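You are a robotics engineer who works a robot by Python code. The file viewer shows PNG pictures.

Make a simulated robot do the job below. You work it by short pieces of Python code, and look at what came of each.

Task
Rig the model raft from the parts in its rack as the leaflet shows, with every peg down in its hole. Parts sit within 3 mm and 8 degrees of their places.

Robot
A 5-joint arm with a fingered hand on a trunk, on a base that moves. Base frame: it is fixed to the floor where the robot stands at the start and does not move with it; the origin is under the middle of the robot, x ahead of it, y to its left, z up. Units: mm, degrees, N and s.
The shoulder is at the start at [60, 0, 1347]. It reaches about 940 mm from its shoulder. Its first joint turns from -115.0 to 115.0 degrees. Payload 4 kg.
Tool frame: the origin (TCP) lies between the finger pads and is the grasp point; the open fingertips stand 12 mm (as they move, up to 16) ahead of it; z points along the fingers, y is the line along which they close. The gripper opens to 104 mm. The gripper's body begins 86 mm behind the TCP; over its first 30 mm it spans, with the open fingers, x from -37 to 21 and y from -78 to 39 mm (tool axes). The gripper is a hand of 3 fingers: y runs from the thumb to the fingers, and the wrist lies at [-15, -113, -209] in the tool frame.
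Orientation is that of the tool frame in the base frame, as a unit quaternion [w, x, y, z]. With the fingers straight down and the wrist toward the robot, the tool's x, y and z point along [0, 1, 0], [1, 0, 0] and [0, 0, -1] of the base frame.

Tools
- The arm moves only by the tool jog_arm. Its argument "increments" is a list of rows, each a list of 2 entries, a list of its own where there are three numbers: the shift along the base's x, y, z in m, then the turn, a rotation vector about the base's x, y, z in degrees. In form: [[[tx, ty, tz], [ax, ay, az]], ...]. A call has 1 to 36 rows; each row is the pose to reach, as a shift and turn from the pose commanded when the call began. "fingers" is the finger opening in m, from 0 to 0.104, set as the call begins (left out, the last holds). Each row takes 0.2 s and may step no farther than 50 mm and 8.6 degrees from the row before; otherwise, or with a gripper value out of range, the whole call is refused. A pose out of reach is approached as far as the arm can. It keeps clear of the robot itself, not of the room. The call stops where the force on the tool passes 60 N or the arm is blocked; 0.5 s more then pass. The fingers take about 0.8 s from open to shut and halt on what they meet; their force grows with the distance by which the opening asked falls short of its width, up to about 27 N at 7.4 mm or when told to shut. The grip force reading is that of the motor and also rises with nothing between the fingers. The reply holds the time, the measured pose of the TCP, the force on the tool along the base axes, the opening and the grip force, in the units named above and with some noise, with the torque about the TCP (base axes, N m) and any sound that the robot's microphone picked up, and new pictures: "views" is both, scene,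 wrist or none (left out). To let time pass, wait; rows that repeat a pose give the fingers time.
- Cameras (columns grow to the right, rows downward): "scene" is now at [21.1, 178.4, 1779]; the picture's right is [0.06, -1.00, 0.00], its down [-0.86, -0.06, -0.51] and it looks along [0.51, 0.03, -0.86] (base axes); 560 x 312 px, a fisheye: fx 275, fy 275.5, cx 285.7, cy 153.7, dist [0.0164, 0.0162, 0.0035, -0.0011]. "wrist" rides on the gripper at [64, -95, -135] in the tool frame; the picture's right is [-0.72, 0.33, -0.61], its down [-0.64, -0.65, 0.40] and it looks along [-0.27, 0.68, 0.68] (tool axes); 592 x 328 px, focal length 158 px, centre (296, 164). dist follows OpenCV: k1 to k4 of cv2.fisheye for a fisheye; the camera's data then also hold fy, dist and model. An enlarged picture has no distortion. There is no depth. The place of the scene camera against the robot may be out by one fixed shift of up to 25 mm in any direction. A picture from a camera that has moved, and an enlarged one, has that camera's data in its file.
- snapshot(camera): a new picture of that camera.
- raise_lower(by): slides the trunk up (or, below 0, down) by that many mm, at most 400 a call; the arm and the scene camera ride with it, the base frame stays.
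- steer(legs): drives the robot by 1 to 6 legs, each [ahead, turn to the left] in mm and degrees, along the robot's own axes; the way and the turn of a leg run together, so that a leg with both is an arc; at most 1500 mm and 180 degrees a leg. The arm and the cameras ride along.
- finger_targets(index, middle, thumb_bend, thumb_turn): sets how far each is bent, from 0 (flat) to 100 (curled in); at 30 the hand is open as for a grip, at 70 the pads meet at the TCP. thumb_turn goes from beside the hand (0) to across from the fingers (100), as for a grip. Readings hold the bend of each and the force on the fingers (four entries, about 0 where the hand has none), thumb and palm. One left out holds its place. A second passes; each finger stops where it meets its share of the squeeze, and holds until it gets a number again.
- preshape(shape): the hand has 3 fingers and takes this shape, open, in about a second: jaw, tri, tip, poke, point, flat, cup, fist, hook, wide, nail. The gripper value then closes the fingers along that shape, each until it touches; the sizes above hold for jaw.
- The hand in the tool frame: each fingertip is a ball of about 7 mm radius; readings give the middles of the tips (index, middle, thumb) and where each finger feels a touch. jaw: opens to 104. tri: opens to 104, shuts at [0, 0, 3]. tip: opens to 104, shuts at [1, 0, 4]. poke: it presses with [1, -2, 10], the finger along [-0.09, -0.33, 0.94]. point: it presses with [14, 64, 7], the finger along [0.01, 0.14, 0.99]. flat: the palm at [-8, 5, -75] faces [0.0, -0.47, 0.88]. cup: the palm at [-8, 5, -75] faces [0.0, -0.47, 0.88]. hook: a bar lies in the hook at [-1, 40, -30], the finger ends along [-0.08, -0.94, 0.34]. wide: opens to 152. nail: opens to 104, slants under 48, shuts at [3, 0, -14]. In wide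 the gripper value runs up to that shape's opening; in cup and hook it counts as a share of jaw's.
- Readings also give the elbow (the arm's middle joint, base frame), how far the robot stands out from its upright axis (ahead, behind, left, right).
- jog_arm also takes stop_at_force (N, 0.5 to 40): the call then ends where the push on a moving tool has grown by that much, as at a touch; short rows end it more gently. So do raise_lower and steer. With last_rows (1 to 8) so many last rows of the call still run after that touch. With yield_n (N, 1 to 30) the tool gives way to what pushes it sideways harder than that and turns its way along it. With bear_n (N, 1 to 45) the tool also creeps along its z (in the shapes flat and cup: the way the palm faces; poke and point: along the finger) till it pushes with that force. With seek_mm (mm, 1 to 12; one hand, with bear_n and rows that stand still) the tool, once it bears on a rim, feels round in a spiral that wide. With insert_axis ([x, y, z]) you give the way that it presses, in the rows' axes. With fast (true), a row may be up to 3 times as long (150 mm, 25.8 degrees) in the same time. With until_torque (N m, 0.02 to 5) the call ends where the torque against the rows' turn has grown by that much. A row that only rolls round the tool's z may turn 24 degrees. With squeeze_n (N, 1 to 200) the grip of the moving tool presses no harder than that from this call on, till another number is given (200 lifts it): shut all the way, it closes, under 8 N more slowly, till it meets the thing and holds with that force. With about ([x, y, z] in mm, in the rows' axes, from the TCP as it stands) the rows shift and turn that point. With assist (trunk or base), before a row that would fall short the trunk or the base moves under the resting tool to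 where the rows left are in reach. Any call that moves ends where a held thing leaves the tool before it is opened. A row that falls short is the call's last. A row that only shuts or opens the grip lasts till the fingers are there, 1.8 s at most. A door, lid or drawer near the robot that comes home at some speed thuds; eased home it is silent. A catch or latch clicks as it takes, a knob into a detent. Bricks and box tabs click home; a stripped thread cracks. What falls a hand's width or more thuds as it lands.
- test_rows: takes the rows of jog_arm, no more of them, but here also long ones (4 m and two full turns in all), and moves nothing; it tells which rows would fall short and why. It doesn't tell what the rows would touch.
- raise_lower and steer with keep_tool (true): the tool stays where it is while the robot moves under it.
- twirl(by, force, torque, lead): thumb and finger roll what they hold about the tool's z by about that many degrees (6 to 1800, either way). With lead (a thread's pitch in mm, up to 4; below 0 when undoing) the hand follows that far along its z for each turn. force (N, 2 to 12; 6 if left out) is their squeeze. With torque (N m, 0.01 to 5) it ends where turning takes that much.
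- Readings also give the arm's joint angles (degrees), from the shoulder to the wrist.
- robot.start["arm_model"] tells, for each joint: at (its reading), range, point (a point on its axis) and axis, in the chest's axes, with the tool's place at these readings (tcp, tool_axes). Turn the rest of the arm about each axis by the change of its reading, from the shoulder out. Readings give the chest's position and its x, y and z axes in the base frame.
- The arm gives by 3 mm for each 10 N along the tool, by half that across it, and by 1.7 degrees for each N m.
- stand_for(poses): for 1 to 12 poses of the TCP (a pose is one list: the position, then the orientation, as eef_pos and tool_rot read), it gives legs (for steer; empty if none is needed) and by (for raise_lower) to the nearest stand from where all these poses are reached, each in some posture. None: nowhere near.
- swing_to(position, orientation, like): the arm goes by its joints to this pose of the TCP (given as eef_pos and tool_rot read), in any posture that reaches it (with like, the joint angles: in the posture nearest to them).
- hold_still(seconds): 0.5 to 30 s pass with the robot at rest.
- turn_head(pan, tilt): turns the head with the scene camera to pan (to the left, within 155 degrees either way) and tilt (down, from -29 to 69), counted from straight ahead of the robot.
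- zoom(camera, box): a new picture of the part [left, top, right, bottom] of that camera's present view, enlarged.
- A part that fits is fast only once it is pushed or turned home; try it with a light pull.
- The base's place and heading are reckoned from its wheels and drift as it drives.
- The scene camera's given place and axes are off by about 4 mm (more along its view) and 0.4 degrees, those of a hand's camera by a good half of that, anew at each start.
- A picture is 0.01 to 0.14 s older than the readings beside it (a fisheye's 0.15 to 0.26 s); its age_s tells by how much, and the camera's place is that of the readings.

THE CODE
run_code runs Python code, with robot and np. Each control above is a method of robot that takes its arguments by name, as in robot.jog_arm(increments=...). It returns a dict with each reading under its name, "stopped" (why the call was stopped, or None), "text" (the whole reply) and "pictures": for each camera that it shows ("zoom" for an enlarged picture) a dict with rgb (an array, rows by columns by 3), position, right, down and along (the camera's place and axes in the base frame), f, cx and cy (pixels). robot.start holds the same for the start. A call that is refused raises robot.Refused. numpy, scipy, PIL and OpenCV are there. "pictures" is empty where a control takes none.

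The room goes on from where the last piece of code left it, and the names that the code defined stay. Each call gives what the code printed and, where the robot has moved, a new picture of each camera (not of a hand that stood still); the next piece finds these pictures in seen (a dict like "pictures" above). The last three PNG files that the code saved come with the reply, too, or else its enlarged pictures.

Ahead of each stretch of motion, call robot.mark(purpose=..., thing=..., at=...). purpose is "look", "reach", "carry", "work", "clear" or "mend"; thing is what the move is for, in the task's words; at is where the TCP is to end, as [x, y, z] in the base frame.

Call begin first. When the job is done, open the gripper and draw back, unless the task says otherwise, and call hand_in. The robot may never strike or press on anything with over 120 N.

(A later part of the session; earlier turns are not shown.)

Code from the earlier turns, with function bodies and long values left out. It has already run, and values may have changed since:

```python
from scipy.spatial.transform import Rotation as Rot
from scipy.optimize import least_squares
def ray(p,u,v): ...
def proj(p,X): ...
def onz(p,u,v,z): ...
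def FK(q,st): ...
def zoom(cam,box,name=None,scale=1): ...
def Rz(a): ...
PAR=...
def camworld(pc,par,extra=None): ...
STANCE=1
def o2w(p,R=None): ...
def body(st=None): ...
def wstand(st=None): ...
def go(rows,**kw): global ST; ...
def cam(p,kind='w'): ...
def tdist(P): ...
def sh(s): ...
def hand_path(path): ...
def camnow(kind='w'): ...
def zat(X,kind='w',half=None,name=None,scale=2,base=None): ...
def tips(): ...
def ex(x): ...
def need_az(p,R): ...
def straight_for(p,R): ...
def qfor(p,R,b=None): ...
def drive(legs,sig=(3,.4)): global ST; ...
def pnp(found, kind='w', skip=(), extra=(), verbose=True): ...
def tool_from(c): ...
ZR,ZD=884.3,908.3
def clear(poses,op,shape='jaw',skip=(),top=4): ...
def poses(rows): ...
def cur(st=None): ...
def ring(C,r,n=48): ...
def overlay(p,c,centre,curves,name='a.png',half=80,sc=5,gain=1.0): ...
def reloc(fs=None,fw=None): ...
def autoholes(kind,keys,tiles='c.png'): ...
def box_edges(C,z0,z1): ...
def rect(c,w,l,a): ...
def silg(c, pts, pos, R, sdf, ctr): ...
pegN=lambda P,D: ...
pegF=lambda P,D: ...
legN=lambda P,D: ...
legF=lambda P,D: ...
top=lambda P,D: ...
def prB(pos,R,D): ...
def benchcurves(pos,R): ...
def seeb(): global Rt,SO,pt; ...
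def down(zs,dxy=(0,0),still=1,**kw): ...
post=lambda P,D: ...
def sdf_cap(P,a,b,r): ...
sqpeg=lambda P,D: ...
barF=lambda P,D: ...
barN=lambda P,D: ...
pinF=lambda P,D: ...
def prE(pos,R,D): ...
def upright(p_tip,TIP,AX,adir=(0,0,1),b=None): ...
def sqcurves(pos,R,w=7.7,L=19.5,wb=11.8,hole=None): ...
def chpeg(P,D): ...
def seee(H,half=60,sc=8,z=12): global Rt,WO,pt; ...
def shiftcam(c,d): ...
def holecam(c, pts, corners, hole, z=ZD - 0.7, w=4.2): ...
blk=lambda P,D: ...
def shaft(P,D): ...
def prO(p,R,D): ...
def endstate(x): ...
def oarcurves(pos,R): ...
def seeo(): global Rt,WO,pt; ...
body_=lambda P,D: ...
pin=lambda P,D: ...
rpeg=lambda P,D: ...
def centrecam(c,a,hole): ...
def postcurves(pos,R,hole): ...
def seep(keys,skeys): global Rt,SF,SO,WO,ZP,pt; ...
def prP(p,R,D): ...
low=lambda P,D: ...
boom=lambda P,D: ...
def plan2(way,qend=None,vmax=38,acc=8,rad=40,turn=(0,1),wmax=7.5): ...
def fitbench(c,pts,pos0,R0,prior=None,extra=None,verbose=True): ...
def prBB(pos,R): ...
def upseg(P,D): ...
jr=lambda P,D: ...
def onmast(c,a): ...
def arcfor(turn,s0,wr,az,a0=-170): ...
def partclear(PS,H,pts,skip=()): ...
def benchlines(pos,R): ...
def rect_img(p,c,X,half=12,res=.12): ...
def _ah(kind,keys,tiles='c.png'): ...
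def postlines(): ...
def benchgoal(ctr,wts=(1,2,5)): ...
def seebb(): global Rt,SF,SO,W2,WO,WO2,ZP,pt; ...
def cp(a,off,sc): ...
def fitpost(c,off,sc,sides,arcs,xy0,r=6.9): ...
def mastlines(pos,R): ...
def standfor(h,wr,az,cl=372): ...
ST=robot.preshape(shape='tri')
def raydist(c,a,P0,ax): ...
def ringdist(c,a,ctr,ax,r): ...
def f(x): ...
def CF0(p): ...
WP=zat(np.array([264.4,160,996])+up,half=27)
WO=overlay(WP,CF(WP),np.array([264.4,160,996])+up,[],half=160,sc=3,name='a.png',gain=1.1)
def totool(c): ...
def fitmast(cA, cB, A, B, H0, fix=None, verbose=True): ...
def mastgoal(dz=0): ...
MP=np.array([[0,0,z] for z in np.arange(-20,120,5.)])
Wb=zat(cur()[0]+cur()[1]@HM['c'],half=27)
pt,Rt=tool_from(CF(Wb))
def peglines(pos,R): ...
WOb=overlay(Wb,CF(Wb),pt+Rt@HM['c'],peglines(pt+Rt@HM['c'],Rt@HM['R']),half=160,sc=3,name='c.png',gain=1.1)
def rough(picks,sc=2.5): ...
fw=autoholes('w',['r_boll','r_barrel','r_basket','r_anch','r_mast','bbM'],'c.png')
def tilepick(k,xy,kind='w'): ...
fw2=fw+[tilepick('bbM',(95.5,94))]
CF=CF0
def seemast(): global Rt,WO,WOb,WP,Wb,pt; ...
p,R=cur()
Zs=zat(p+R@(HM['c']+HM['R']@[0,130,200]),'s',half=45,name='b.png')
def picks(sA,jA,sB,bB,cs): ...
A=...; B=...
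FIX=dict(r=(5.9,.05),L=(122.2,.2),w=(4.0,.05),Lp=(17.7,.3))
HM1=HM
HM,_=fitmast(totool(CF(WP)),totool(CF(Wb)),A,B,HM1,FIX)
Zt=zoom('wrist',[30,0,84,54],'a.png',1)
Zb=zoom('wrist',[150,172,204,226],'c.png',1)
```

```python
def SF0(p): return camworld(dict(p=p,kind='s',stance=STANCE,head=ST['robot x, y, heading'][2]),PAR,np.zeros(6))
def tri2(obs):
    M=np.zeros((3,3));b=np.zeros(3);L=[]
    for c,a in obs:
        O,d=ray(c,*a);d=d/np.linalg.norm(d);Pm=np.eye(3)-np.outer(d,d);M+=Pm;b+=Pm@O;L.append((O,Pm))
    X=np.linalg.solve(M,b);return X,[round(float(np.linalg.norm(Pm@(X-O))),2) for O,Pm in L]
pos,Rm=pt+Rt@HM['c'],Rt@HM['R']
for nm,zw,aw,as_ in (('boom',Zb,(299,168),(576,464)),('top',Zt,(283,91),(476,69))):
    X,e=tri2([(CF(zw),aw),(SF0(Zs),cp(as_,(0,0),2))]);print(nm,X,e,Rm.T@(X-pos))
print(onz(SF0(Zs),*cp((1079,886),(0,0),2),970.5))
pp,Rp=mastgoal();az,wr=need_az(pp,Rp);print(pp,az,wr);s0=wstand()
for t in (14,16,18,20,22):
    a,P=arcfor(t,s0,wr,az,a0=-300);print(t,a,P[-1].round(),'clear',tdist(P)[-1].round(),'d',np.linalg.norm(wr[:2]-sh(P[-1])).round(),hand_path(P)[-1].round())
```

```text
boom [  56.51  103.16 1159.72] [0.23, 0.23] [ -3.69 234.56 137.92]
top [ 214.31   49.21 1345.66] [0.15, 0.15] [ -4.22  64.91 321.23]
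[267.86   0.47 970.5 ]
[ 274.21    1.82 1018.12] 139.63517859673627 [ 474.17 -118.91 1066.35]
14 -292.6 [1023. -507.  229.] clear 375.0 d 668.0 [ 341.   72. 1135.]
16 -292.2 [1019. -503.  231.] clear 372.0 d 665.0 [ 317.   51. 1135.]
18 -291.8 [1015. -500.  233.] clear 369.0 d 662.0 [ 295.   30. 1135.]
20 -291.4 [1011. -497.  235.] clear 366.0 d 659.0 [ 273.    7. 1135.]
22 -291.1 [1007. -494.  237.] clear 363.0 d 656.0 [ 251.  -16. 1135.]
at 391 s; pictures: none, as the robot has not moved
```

```python
a,P=arcfor(18,s0,wr,az-.4,a0=-300);print(a,P[-1],tdist(P)[-1])
drive([[a,18]],sig=(6,.8));tips()
fw=autoholes('w',['r_boll','r_barrel','r_basket','r_anch','r_post1','r_post2','r_mast','bbM','h_mast'],'b.png')
```

```text
-287.1 [1011.82 -503.34  232.56] 372.2362737235055
t 394.0 stop: None | pos [ 299.88   36.94 1133.24] (eef [ 299.85   31.99 1133.2 ] ) yaz 85.78 z [-0.95  0.07 -0.32] F [ 1.43  0.42 -0.1 ] T [-0.01 -0.02  0.02] open 5.0 grip 17.9 q [94.9, 63.3, 0.0, 49.1, 0.0, -7.4, 79.0]
stand [1021.08 -493.53  232.46] clear [362.07]
   tips [[7.8, 6.5, 4.6], [-8.1, 8.1, 2.7], [1.0, -13.1, 1.9]] ff [9.3, 8.4, 0.0, 0.0, 17.2, 0.0] touch [[7.7, 4.5, 3.5], [-7.6, 4.4, 4.1], [0.6, -7.5, 2.7]]
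w found ['r_barrel', 'r_basket', 'r_anch', 'h_mast']
at 394 s; pictures: scene, wrist, b.png
```

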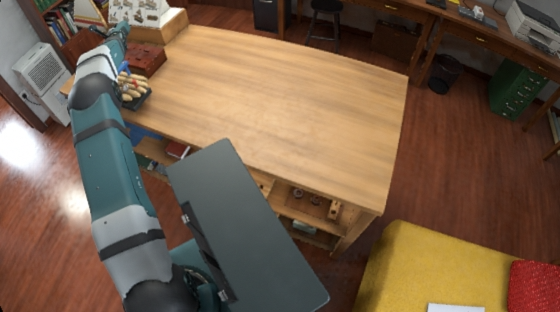

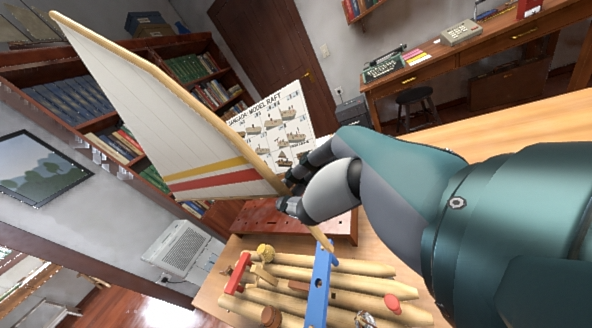

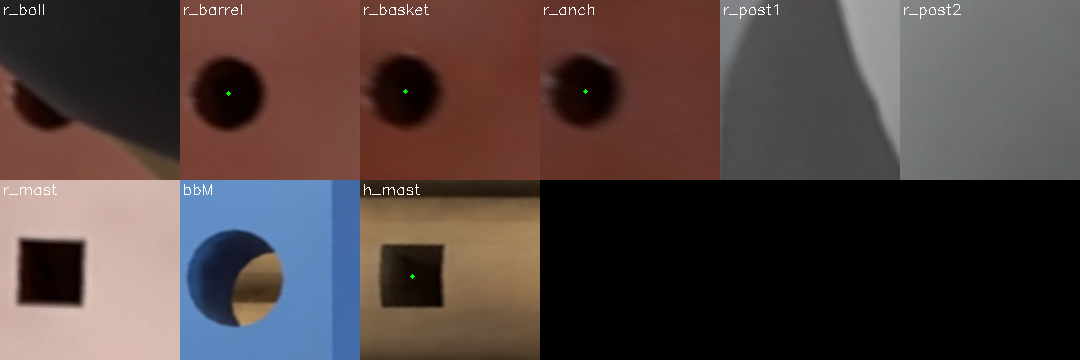

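```python
fw2=fw+[tilepick('bbM',(55.5,98))]
reloc(None,fw2)
print(straight_for(pp,Rp))
for dz in (90,0):
    ph,Rh=mastgoal(dz);q,er=qfor(ph,Rh);print(q,er)
seemast()
```

```text
rms [0.45] last e [ 0.09  0.09  0.06 -0.03  0.03 -0.02] [ 0.14  0.21  0.14 -0.03  0.04 -0.03]
sshift [  0.46  -0.29 -21.97]; scam [-4.24  0.65 -0.27 -0.07 -0.23 -0.23]; wcam [ 1.59 -1.21 -0.69 -0.3  -0.1  -0.05]; zd [908.1]; zr [884.06]; dv [25.97]; T16 [-154.89 -603.22   58.77]; 
tcp [ 304.43   38.02 1133.24] stand [1025.75 -492.29  232.47] [360.64]
12.827851700771308
[ 91.89  66.74   0.    47.47   0.   -10.52  78.79] [-0.14  0.11  0.77]
[ 91.89  76.7    0.    43.03   0.   -16.03  78.79] [-0.14  0.11  0.77]
tip [ 301.87   33.73 1004.04] rot [-1.15 -0.78 -2.32] (136, 5) (136, 1)
at 394 s; pictures: a.png, c.png
```

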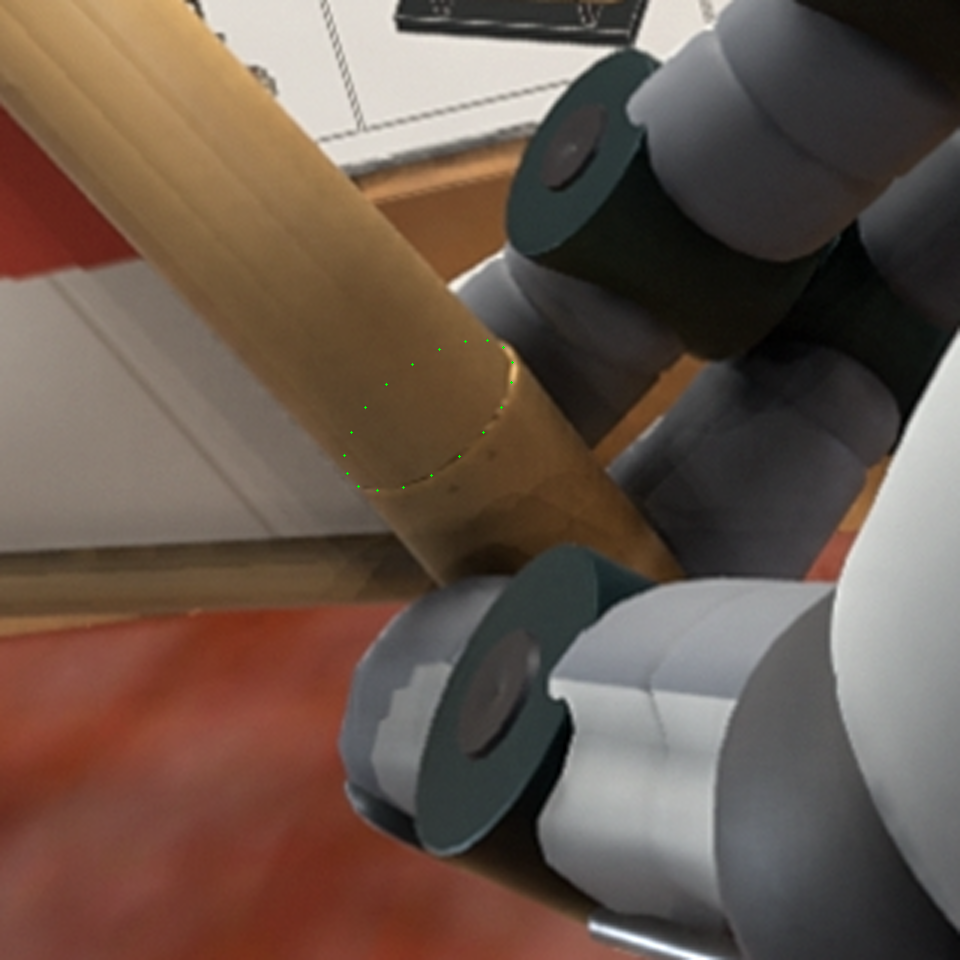

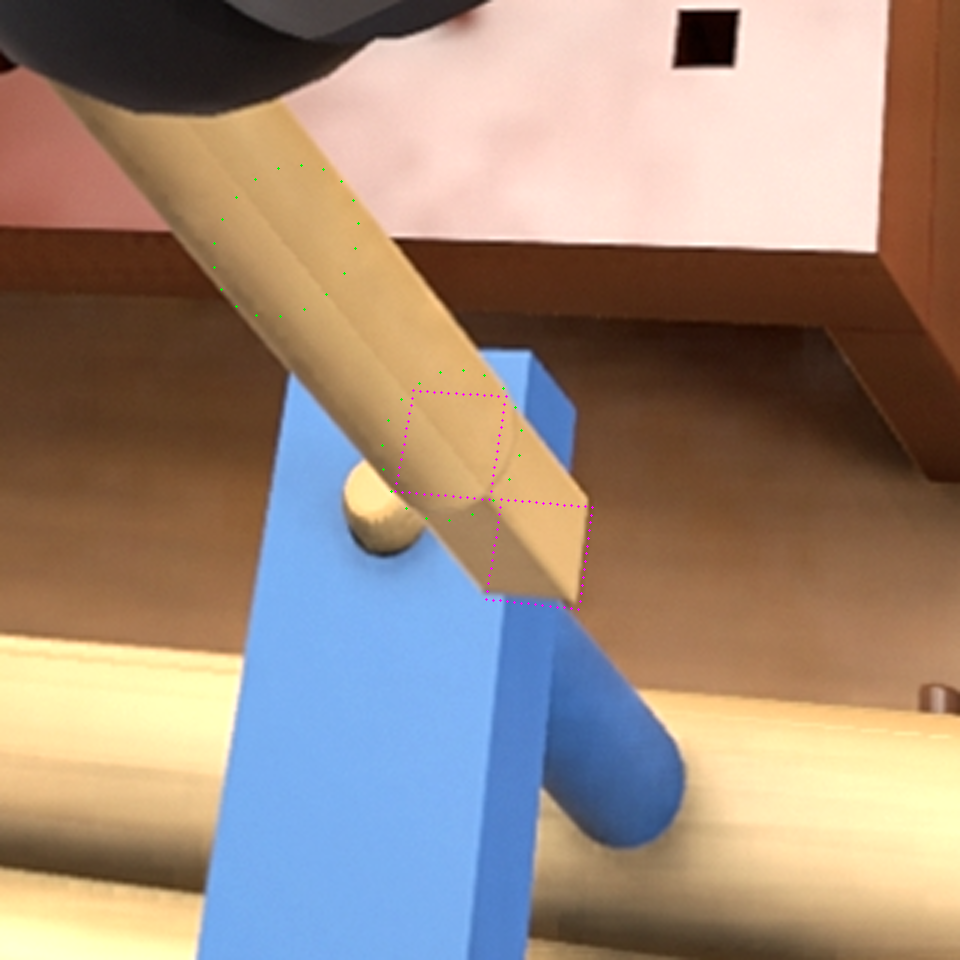

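```python
AXm=HM['R'][:,2];TIPm=HM['c']-19.8*AXm
p1,R1,q1=upright(np.array([270,0,977.5]),TIPm,AXm);print(p1,q1)
p,R=cur()
rows=plan2([p1+[0,0,16],p1],q1,rad=14,vmax=16,acc=4,turn=(0,.7));PS=poses(rows);partclear(PS,HM,MP);clear(PS,12)
r=go(rows+[rows[-1]]*2);tips()
MK=['r_boll','r_barrel','r_basket','r_anch','r_mast','bbM','h_mast']
fw=autoholes('w',MK,'b.png');CF=pnp(fw);seemast()
```

```text
[ 274.18    1.88 1106.72] [ 91.9   66.88   0.    47.41   0.   -10.6   78.6 ]
rows 7 ikerr 0.0 qmin [ 92.  63.  49. -11.  79.] qmax [95. 66. 49. -8. 79.]
part clear [('blue', 6.6), ('postF', 42.3), ('postN', 48.4), ('anchor', 54.8)]
clear [('blue', (115.3, 'middle')), ('postF', (116.7, 'middle')), ('postN', (128.3, 'thumb')), ('anchor', (140.9, 'middle'))]
t 395.9 stop: None | pos [ 276.1     2.87 1106.37] (eef [ 275.58   -2.32 1105.8 ] ) yaz 88.90 z [-0.95  0.02 -0.31] F [ 0.16  0.26 -1.  ] T [ 0.02 -0.04 -0.03] open 5.0 grip 18.3 q [91.9, 66.1, 0.0, 48.9, 0.0, -11.2, 78.5]
  * mean force: [-0.3, 0.09, -0.45]
  * touch: [[8.7, 3.9, 2.4], [-8.1, 4.3, 3.9], [1.4, -7.8, 2.2]]
   tips [[7.8, 6.5, 4.6], [-8.1, 8.1, 2.7], [1.0, -13.1, 1.9]] ff [9.2, 8.4, 0.0, 0.1, 17.1, 0.0] touch [[8.7, 3.9, 2.4], [-8.1, 4.3, 3.9], [1.4, -7.8, 2.2]]
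w found ['r_basket', 'r_anch', 'h_mast']
pnp e [-1.3   0.23  0.72 -0.   -0.01  0.02] res [-0.   0.2  0.1 -0.1 -0.1 -0. ]
tip [271.11   1.17 977.29] rot [ 0.11 -0.32  0.79] (136, 5) (136, 1)
at 396 s; pictures: scene, wrist, b.png, a.png, c.png
```

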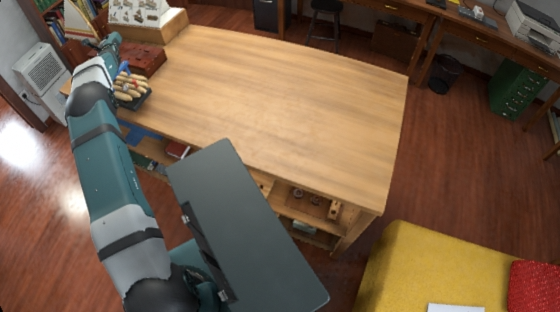

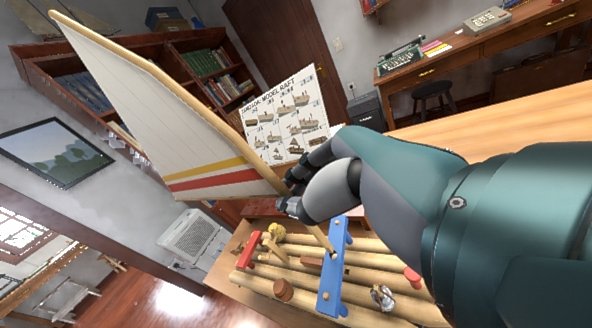

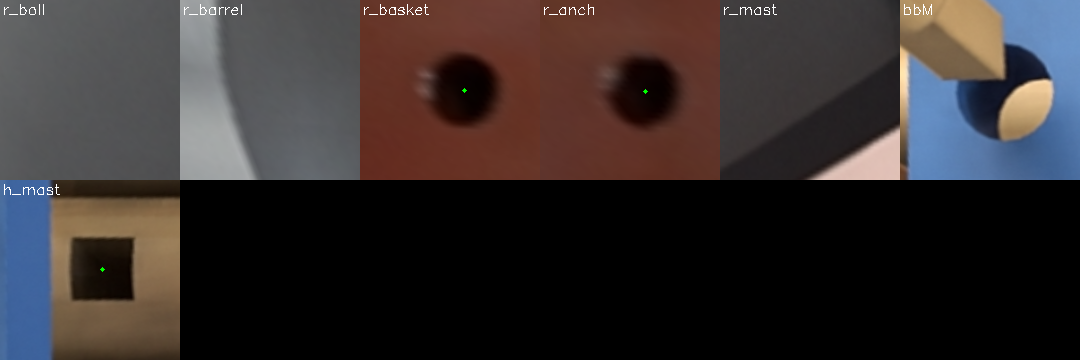

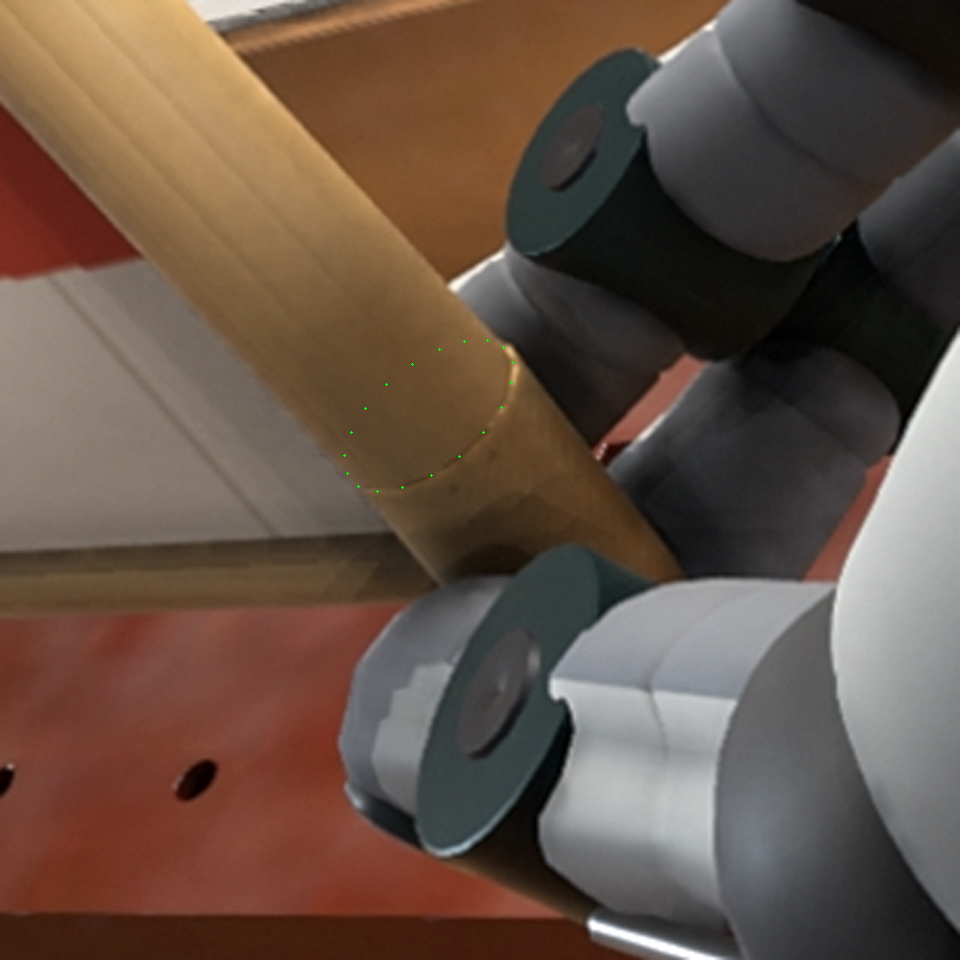

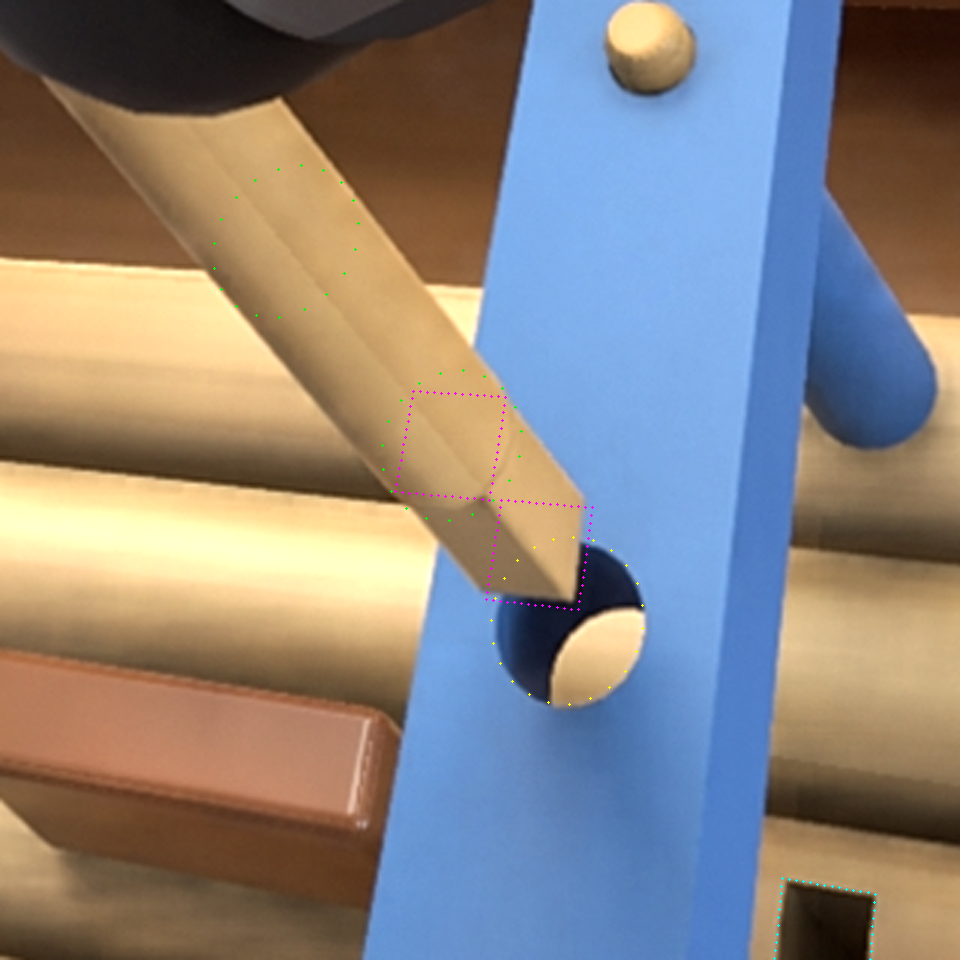

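```python
A,B=picks([(375,510),(440,585),(530,375),(607,468),(680,573)],[(385,492),(440,472),(490,428),(513,385)],[(42,80),(205,268),(400,500),(282,100),(425,285),(503,392)],[(440,511),(510,450)],[(575,601),(483,592),(585,499),(484,496)])
HM2=HM;HM,_=fitmast(totool(CF(WP)),totool(CF(Wb)),A,B,HM2,FIX)
AXm=HM['R'][:,2];TIPm=HM['c']-19.8*AXm
print('tip',pt+Rt@TIPm,'rot',Rot.from_matrix(Rt@HM['R']@Rz(-90)).as_rotvec(degrees=True))
Q=np.array([onz(CF(Wb),*cp(a,WOb,3),970.5) for a in [(585,543),(622,562),(643,603),(644,645),(618,687),(570,707),(527,693),(500,655),(496,615)]])
s=least_squares(lambda x:np.linalg.norm(Q[:,:2]-x[:2],axis=1)-x[2],[270,0,6.4]);print(s.x,s.fun.round(2))
ZP=zat([270,0,975],'s',half=22);SO=overlay(ZP,SF0(ZP),[270,0,975],peglines(pt+Rt@HM['c'],Rt@HM['R'])+benchlines(np.array([270,0,970.5]),np.eye(3))[1:],half=96,sc=5,name='b.png',gain=1.3)
```

```text
c [-102.79   -2.61   37.86] d [ 0.13  0.54  0.56  0.52  0.36 -0.44] sd [0.26 0.15 0.28 0.58 0.11 0.2 ] {'r': np.float64(5.92), 'L': np.float64(122.21), 'w': np.float64(4.02), 'Lp': np.float64(17.9)} 
 [ 1.1  0.5  0.7  2.5 -1.   1.3 -0.7 -0.5  1.3  0.8 -1.9  0.4  0.   0.3  0.5  1.2  2.2 -1.1  0.4 -1.7  0.4  0.8  0.3  0.4 -3.  -0.5  0.4  0.1  0.3  0.7]
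tip [270.42   1.81 977.25] rot [0.37 0.02 1.42]
[270.38  -0.32   6.51] [-0.01 -0.02 -0.09  0.11  0.03 -0.03 -0.07 -0.02  0.08]
at 396 s; pictures: b.png
```

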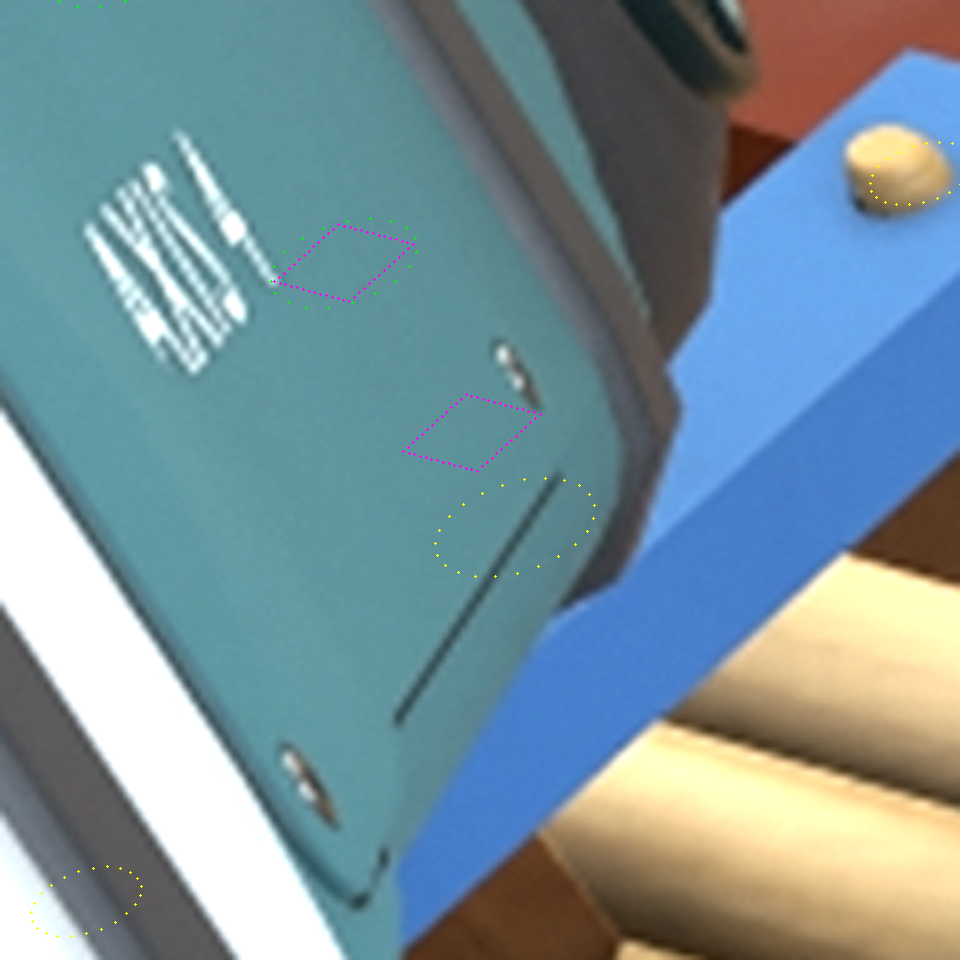

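```python
def feed(dtip,zs,Rnow,lead=2,still=2,**kw):
    # centre the tip by dtip (xy) and set the pole upright within the first rows, sinking by zs
    b=body();q0=np.array(ST['joint angles'],float);p0,R0=o2w(*FK(q0,b));a0=Rnow@AXm;at=R0.T@a0;X0=p0+R0@TIPm;x=q0[[0,1,3,5,6]];rows=[];pf,Rf=FK(q0,b)
    for k,z in enumerate(zs):
        t=min(1,(k+1)/lead);a=a0*(1-t)+np.array([0,0,1.])*t;a/=np.linalg.norm(a)
        def f(x):
            p,R=o2w(*FK([x[0],x[1],0,x[2],0,x[3],x[4]],b));return np.r_[p+R@TIPm-X0-np.r_[np.array(dtip)*t,-z],100*(R@at-a)]
        x=least_squares(f,x).x;p,R=FK([x[0],x[1],0,x[2],0,x[3],x[4]],b)
        rows.append([[float(v) for v in (p-pf)/1000],[float(v) for v in Rot.from_matrix(R@Rf.T).as_rotvec(degrees=True)]])
    print('last row',np.round(np.array(rows[-1][0])*1000,1),np.round(rows[-1][1],2));return go(rows+[rows[-1]]*still,**kw)
r=feed((-.05,-2.1),[1,2.5,5,8,11,14,17],Rt,lead=2,stop_at_force=1.8);tips()
fw=autoholes('w',MK,None);CF=pnp(fw);seemast()
```

```text
last row [ -1.1  -0.6 -17. ] [-0.21  0.3   0.  ]
t 398.0 stop: None | pos [ 276.19   -0.76 1090.27] (eef [ 275.64   -3.76 1088.8 ] ) yaz 88.91 z [-0.95  0.02 -0.31] F [-0.6  -0.22 -0.3 ] T [ 0.03 -0.02  0.  ] open 5.0 grip 18.3 q [91.8, 67.3, 0.0, 49.5, 0.0, -12.7, 78.9]
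  * mean force: [-0.06, 0.2, -0.79]
  * touch: [[7.9, 4.5, 2.2], [-8.2, 4.1, 4.1], [0.5, -7.5, 1.6]]
   tips [[7.8, 6.5, 4.6], [-8.1, 8.1, 2.7], [1.0, -13.1, 1.9]] ff [9.3, 8.4, 0.0, 0.0, 17.2, 0.1] touch [[7.9, 4.5, 2.2], [-8.2, 4.1, 4.1], [0.5, -7.5, 1.6]]
w found ['r_basket', 'r_anch', 'h_mast']
pnp e [-0.03  0.53  2.18 -0.04  0.03 -0.03] res [ 0.2  0.2 -0.   0.1 -0.1 -0.1]
tip [270.53  -1.83 959.5 ] rot [-0.14  0.15  1.45] (137, 5) (134, 4)
at 398 s; pictures: scene, wrist, a.png, c.png
```

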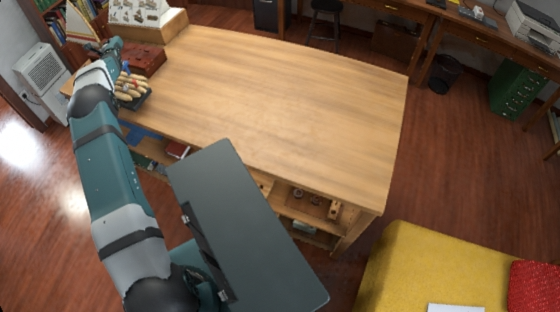

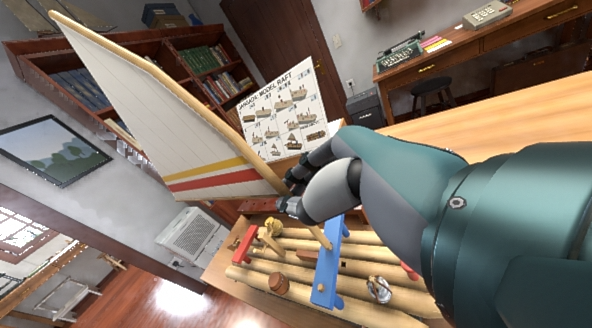

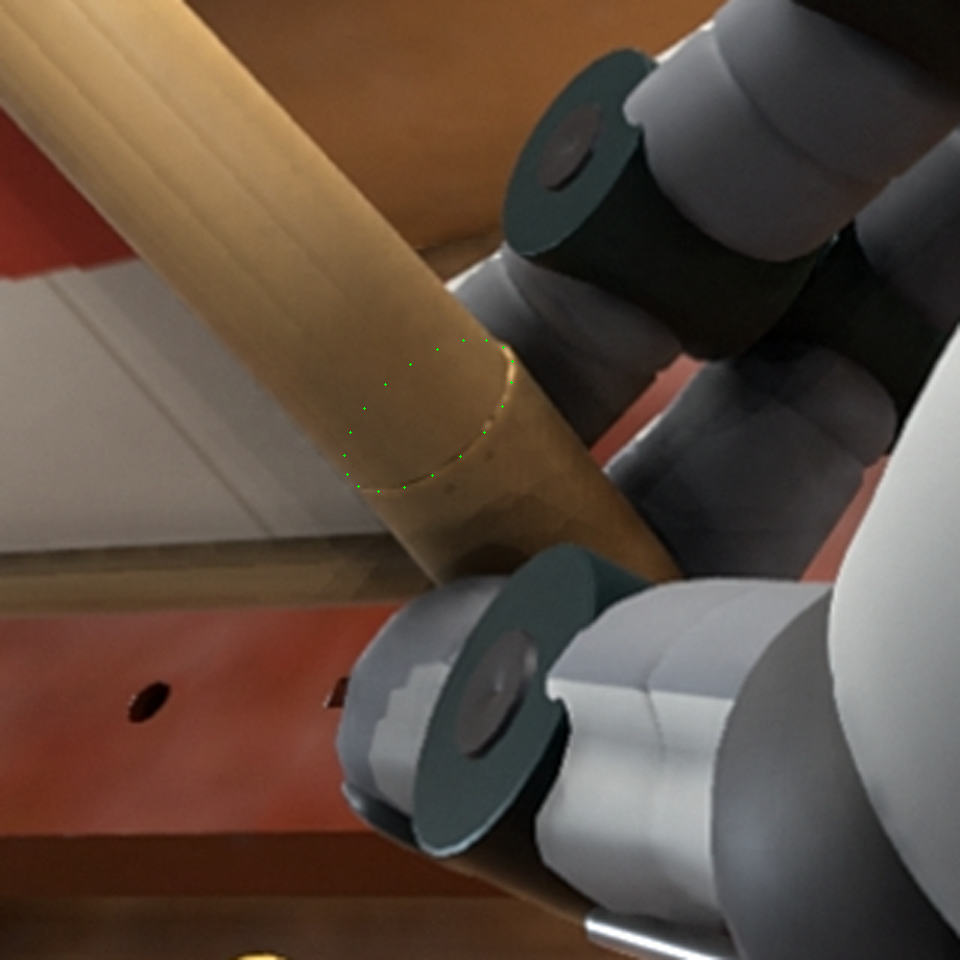

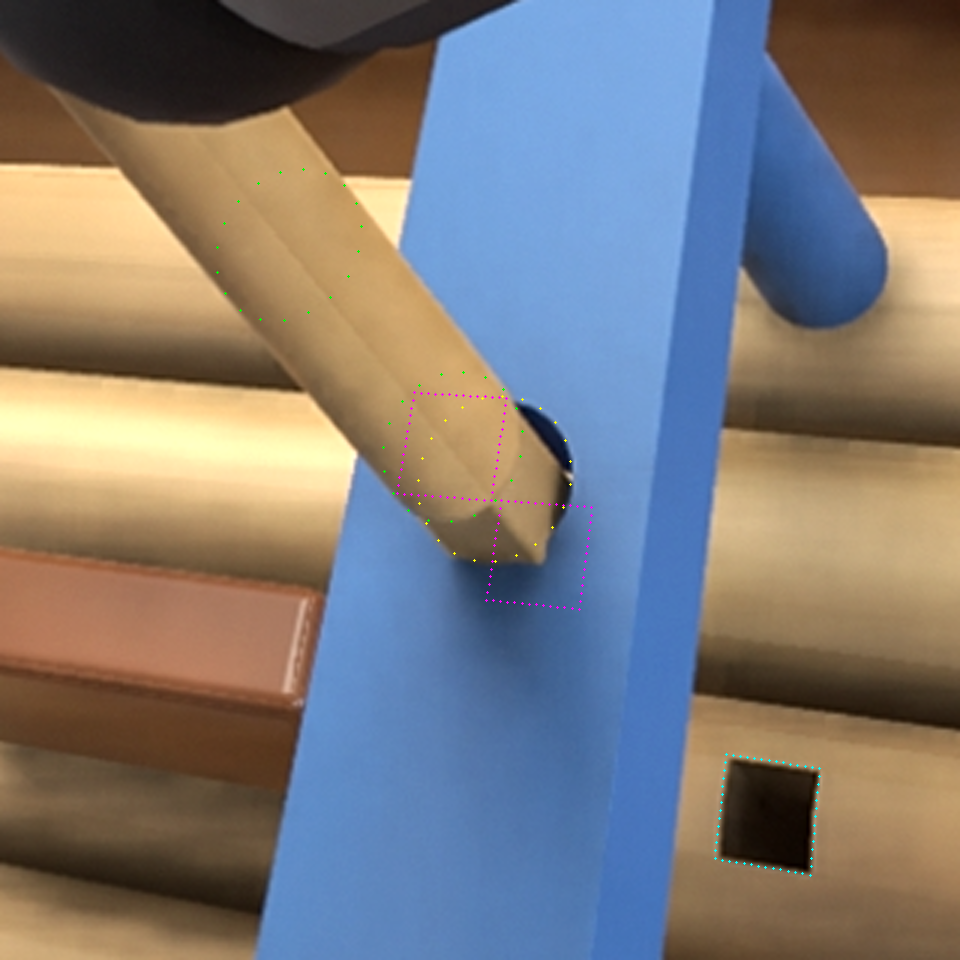

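```python
r=feed((-.4,1.5),[2,4.5,6],Rt,lead=2,stop_at_force=1.8);tips()
fw=autoholes('w',MK,None);CF=pnp(fw);seemast()
```

```text
last row [ 0.6  1.2 -6. ] [-0.05 -0.2   0.02]
t 399.2 stop: None | pos [ 274.26    0.59 1083.69] (eef [ 273.2    -1.23 1081.7 ] ) yaz 88.92 z [-0.95  0.02 -0.31] F [-0.12 -0.39 -1.1 ] T [ 0.01 -0.05  0.02] open 5.0 grip 18.1 q [91.9, 68.4, 0.0, 48.3, 0.0, -12.6, 78.9]
  * mean force: [0.23, 0.11, -0.26]
  * touch: [[7.2, 3.4, 3.4], [-7.5, 4.0, 3.9], [0.6, -7.3, 1.9]]
   tips [[7.8, 6.5, 4.6], [-8.1, 8.1, 2.7], [1.0, -13.1, 1.9]] ff [9.4, 8.4, 0.0, 0.1, 17.2, 0.0] touch [[7.2, 3.4, 3.4], [-7.5, 4.0, 3.9], [0.6, -7.3, 1.9]]
w found ['r_basket', 'r_anch', 'h_mast']
pnp e [ 0.43 -0.21  1.74  0.01  0.05 -0.01] res [ 0.2  0.1 -0.  -0.1 -0.1 -0. ]
tip [269.5    0.08 953.5 ] rot [-0.1   0.11  1.4 ] (137, 5) (134, 4)
at 399 s; pictures: scene, wrist, a.png, c.png
```

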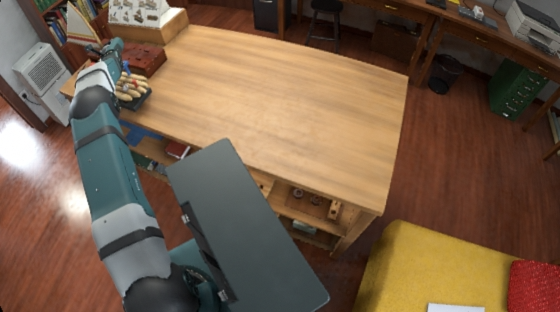

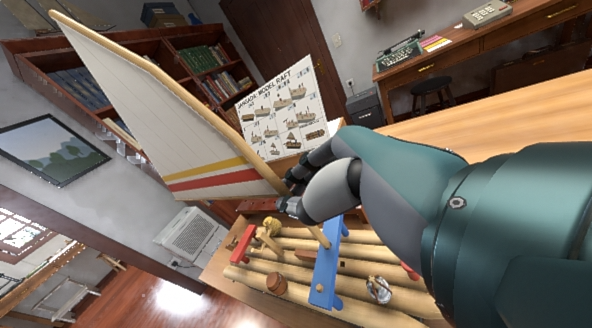

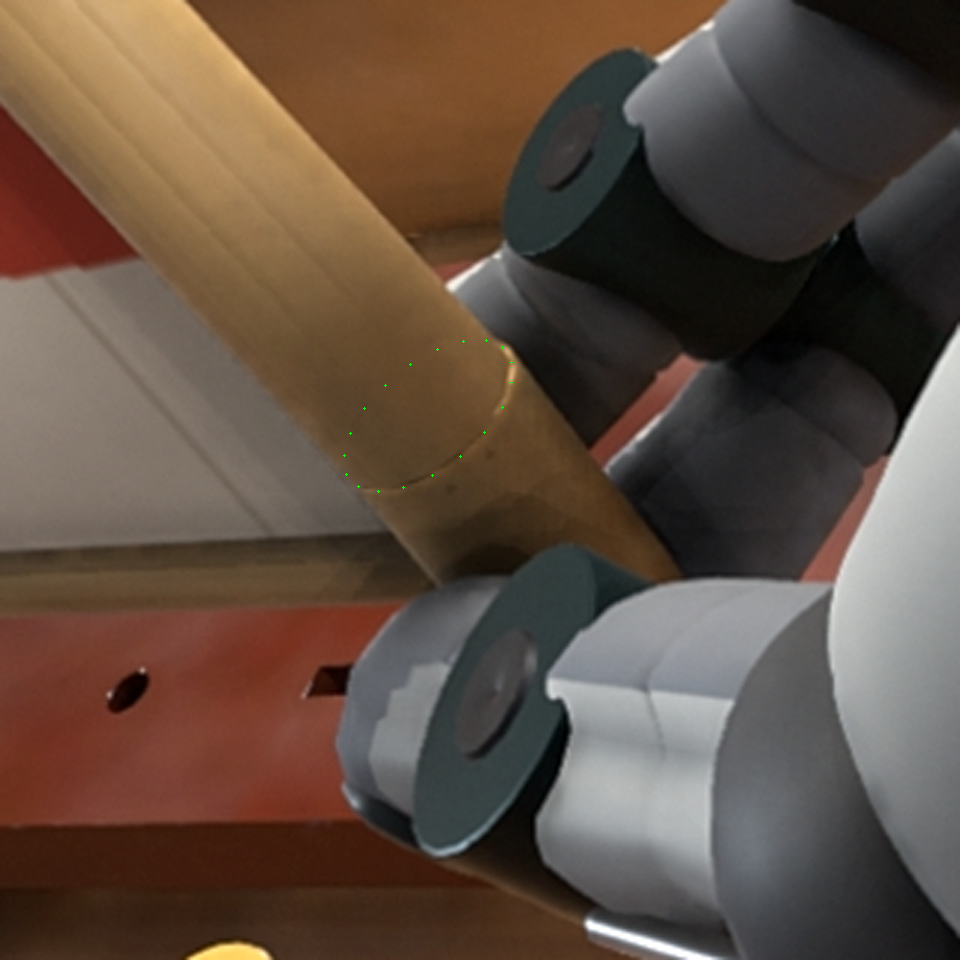

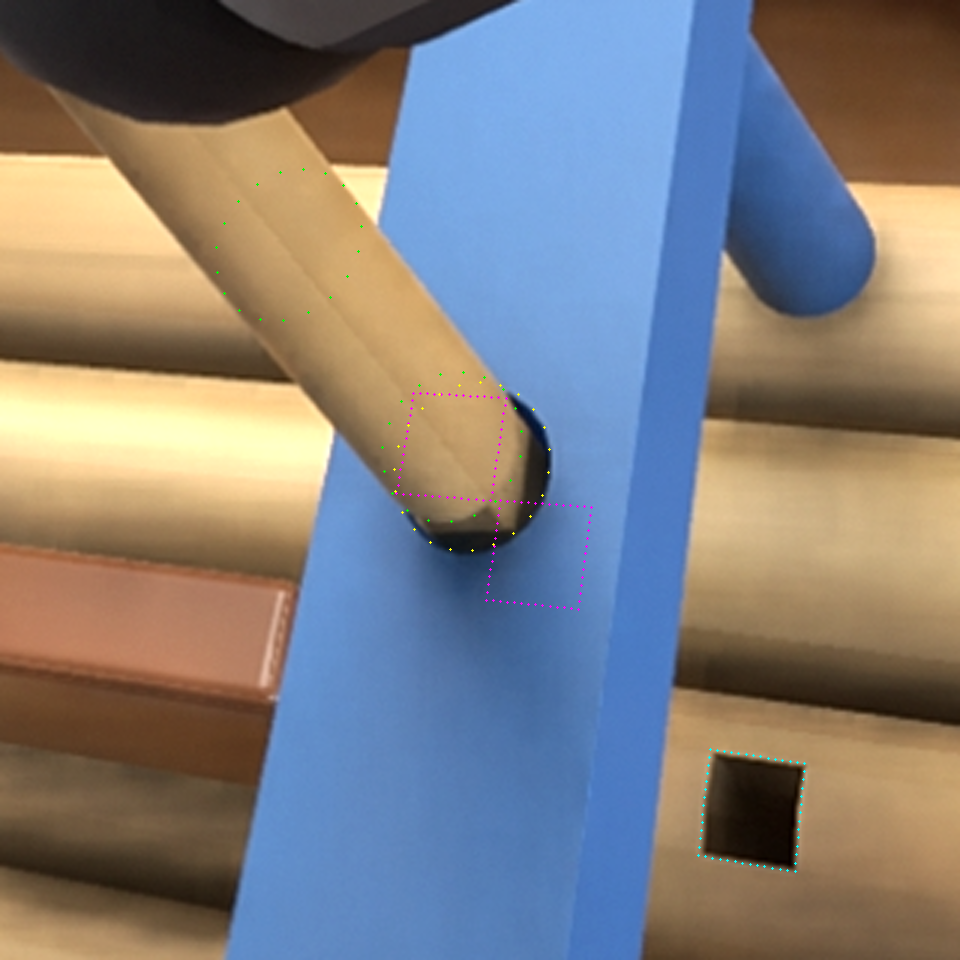

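```python
r=feed((.55,-.3),[.7,2,4,7,11,16,21,26,31,35,38,40],Rt,lead=1,stop_at_force=1.8);tips()
fw=autoholes('w',MK,'b.png');CF=pnp(fw) if fw else CF0;seemast()
```

```text
last row [ -0.3  -0.5 -40. ] [-0.04 -0.14  0.05]
t 402.2 stop: None | pos [ 274.89    1.38 1044.74] (eef [ 274.02   -1.61 1042.8 ] ) yaz 88.87 z [-0.95  0.02 -0.31] F [-0.31 -0.51 -0.3 ] T [-0.   -0.04 -0.02] open 4.9 grip 18.6 q [91.9, 72.6, 0.0, 46.7, 0.0, -15.2, 78.9]
  * mean force: [-0.23, -0.36, -0.89]
  * touch: [[8.2, 3.8, 3.0], [-8.1, 4.4, 4.0], [0.9, -7.3, 2.0]]
   tips [[7.8, 6.5, 4.6], [-8.1, 8.1, 2.7], [1.0, -13.1, 1.9]] ff [9.2, 7.9, 0.0, 0.0, 16.6, 0.0] touch [[8.2, 3.8, 3.0], [-8.1, 4.4, 4.0], [0.9, -7.3, 2.0]]
w found []
tip [270.73  -0.73 915.46] rot [-0.12  0.04  1.39] (137, 5) (134, 4)
at 402 s; pictures: scene, wrist, b.png, a.png, c.png
```

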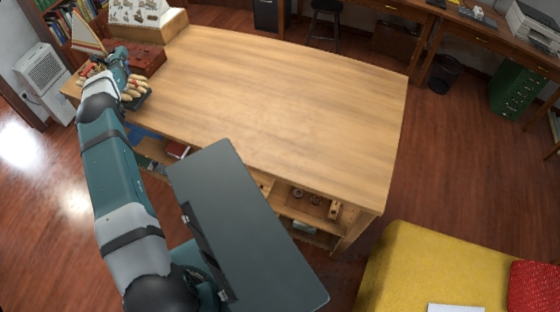

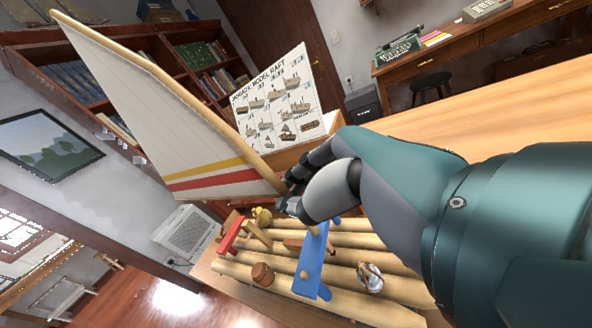

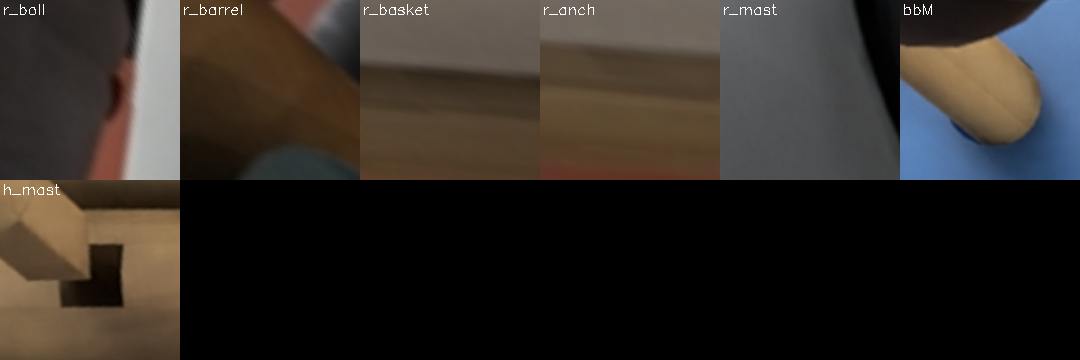

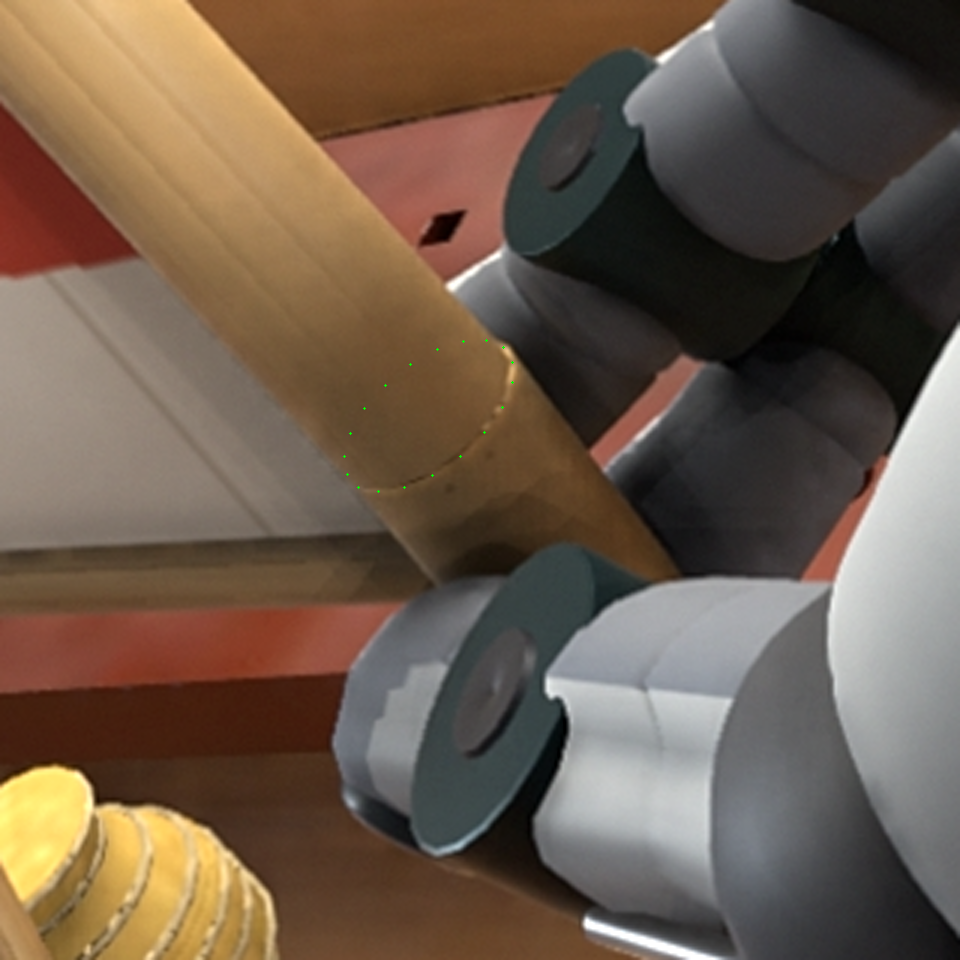

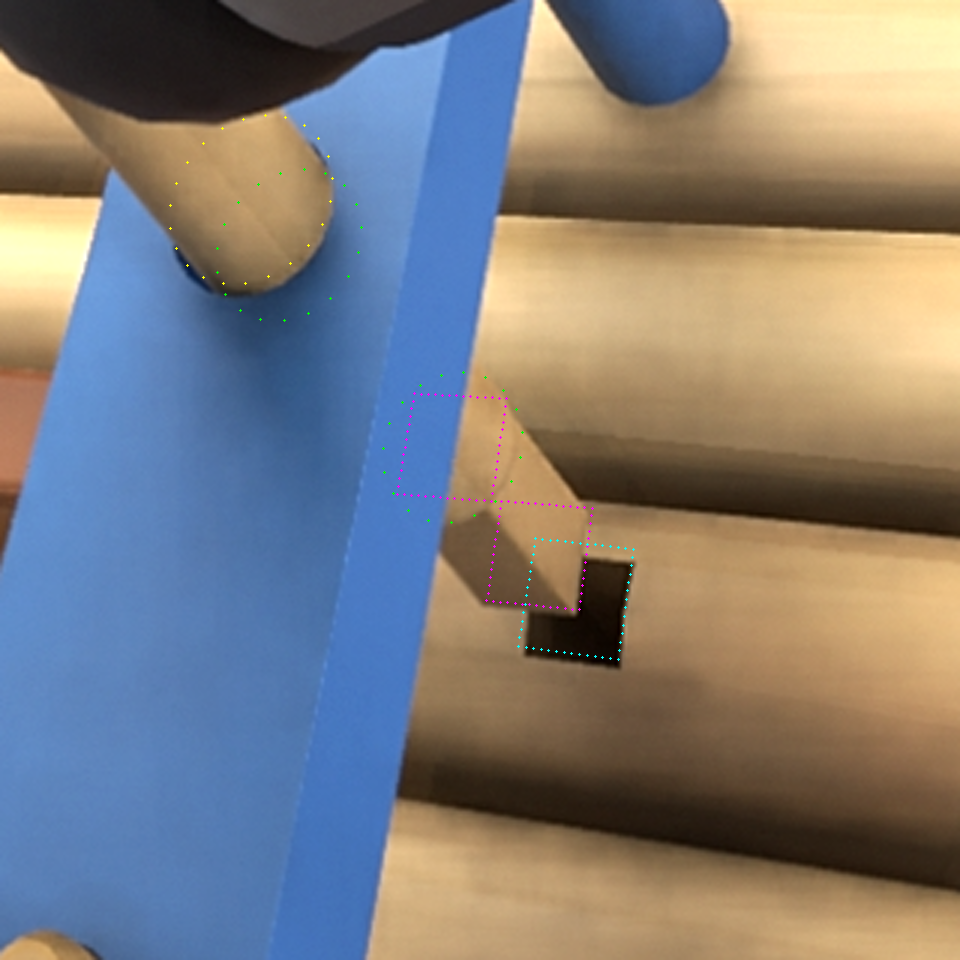

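```python
c0=CF(Wb)
def camfix(c0,arc_,corners):
    def f(x):
        c=shiftcam(c0,x[:3]);o=[np.linalg.norm(onz(c,*cp(a,WOb,3),970.5)[:2]-[270.15,-.2])-6.5 for a in arc_]
        for (sx,sy),a in corners: o+=list(onz(c,*cp(a,WOb,3),ZD-.7)[:2]-[270+sx*(4.25+x[3]),sy*(4.25+x[3])])
        return np.r_[np.array(o)/.15,x[3]/.1,(x[2]+.8)/.8]
    s=least_squares(f,np.zeros(4));print(s.x,s.fun.round(1));return s.x[:3]
dC=camfix(c0,[(313,142),(333,200),(300,270),(240,296),(190,278),(176,250)],[((1,1),(635,562)),((1,-1),(620,668)),((-1,-1),(524,655))])
A,B=picks([(375,510),(438,585),(530,375),(607,468),(680,575)],[(385,492),(440,472),(490,428),(513,385)],[(45,85),(172,235),(283,107),(500,398)],[(513,460)],[(575,614),(483,605),(586,512),(487,509)])
HM3=HM;HM,_=fitmast(totool(CF(WP)),totool(CF(Wb)),A,B,HM3,FIX)
AXm=HM['R'][:,2];TIPm=HM['c']-19.8*AXm
tip=pt+dC+Rt@TIPm;print('tip',tip,'at bench',tip+Rt@AXm*(965-tip[2]),'rot',Rot.from_matrix(Rt@HM['R']@Rz(-90)).as_rotvec(degrees=True))
```

```text
[-0.02  0.49  0.44 -0.03] [ 0.5 -0.   1.2  0.6  0.7 -0.2 -0.   0.5 -0.5  0.5 -0.6  0.5 -0.3  1.5]
c [-102.73   -3.01   38.11] d [ 0.07 -0.4   0.25  0.24  0.23  0.13] sd [0.26 0.15 0.27 0.6  0.11 0.2 ] {'r': np.float64(5.93), 'L': np.float64(122.24), 'w': np.float64(4.01), 'Lp': np.float64(17.64)} 
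 [ 1.2  1.   0.4  2.7 -1.  -0.3 -1.4  1.7 -1.5  0.9  0.2  0.3  0.6  2.2 -0.6  0.4 -1.3  0.5  0.5  0.4  0.2 -2.2 -0.6  0.5  0.2  0.2 -0.2]
tip [270.37  -0.7  915.88] at bench [270.6   -0.43 965.  ] rot [-0.31  0.28  1.58]
at 402 s; pictures: none, as the robot has not moved
```

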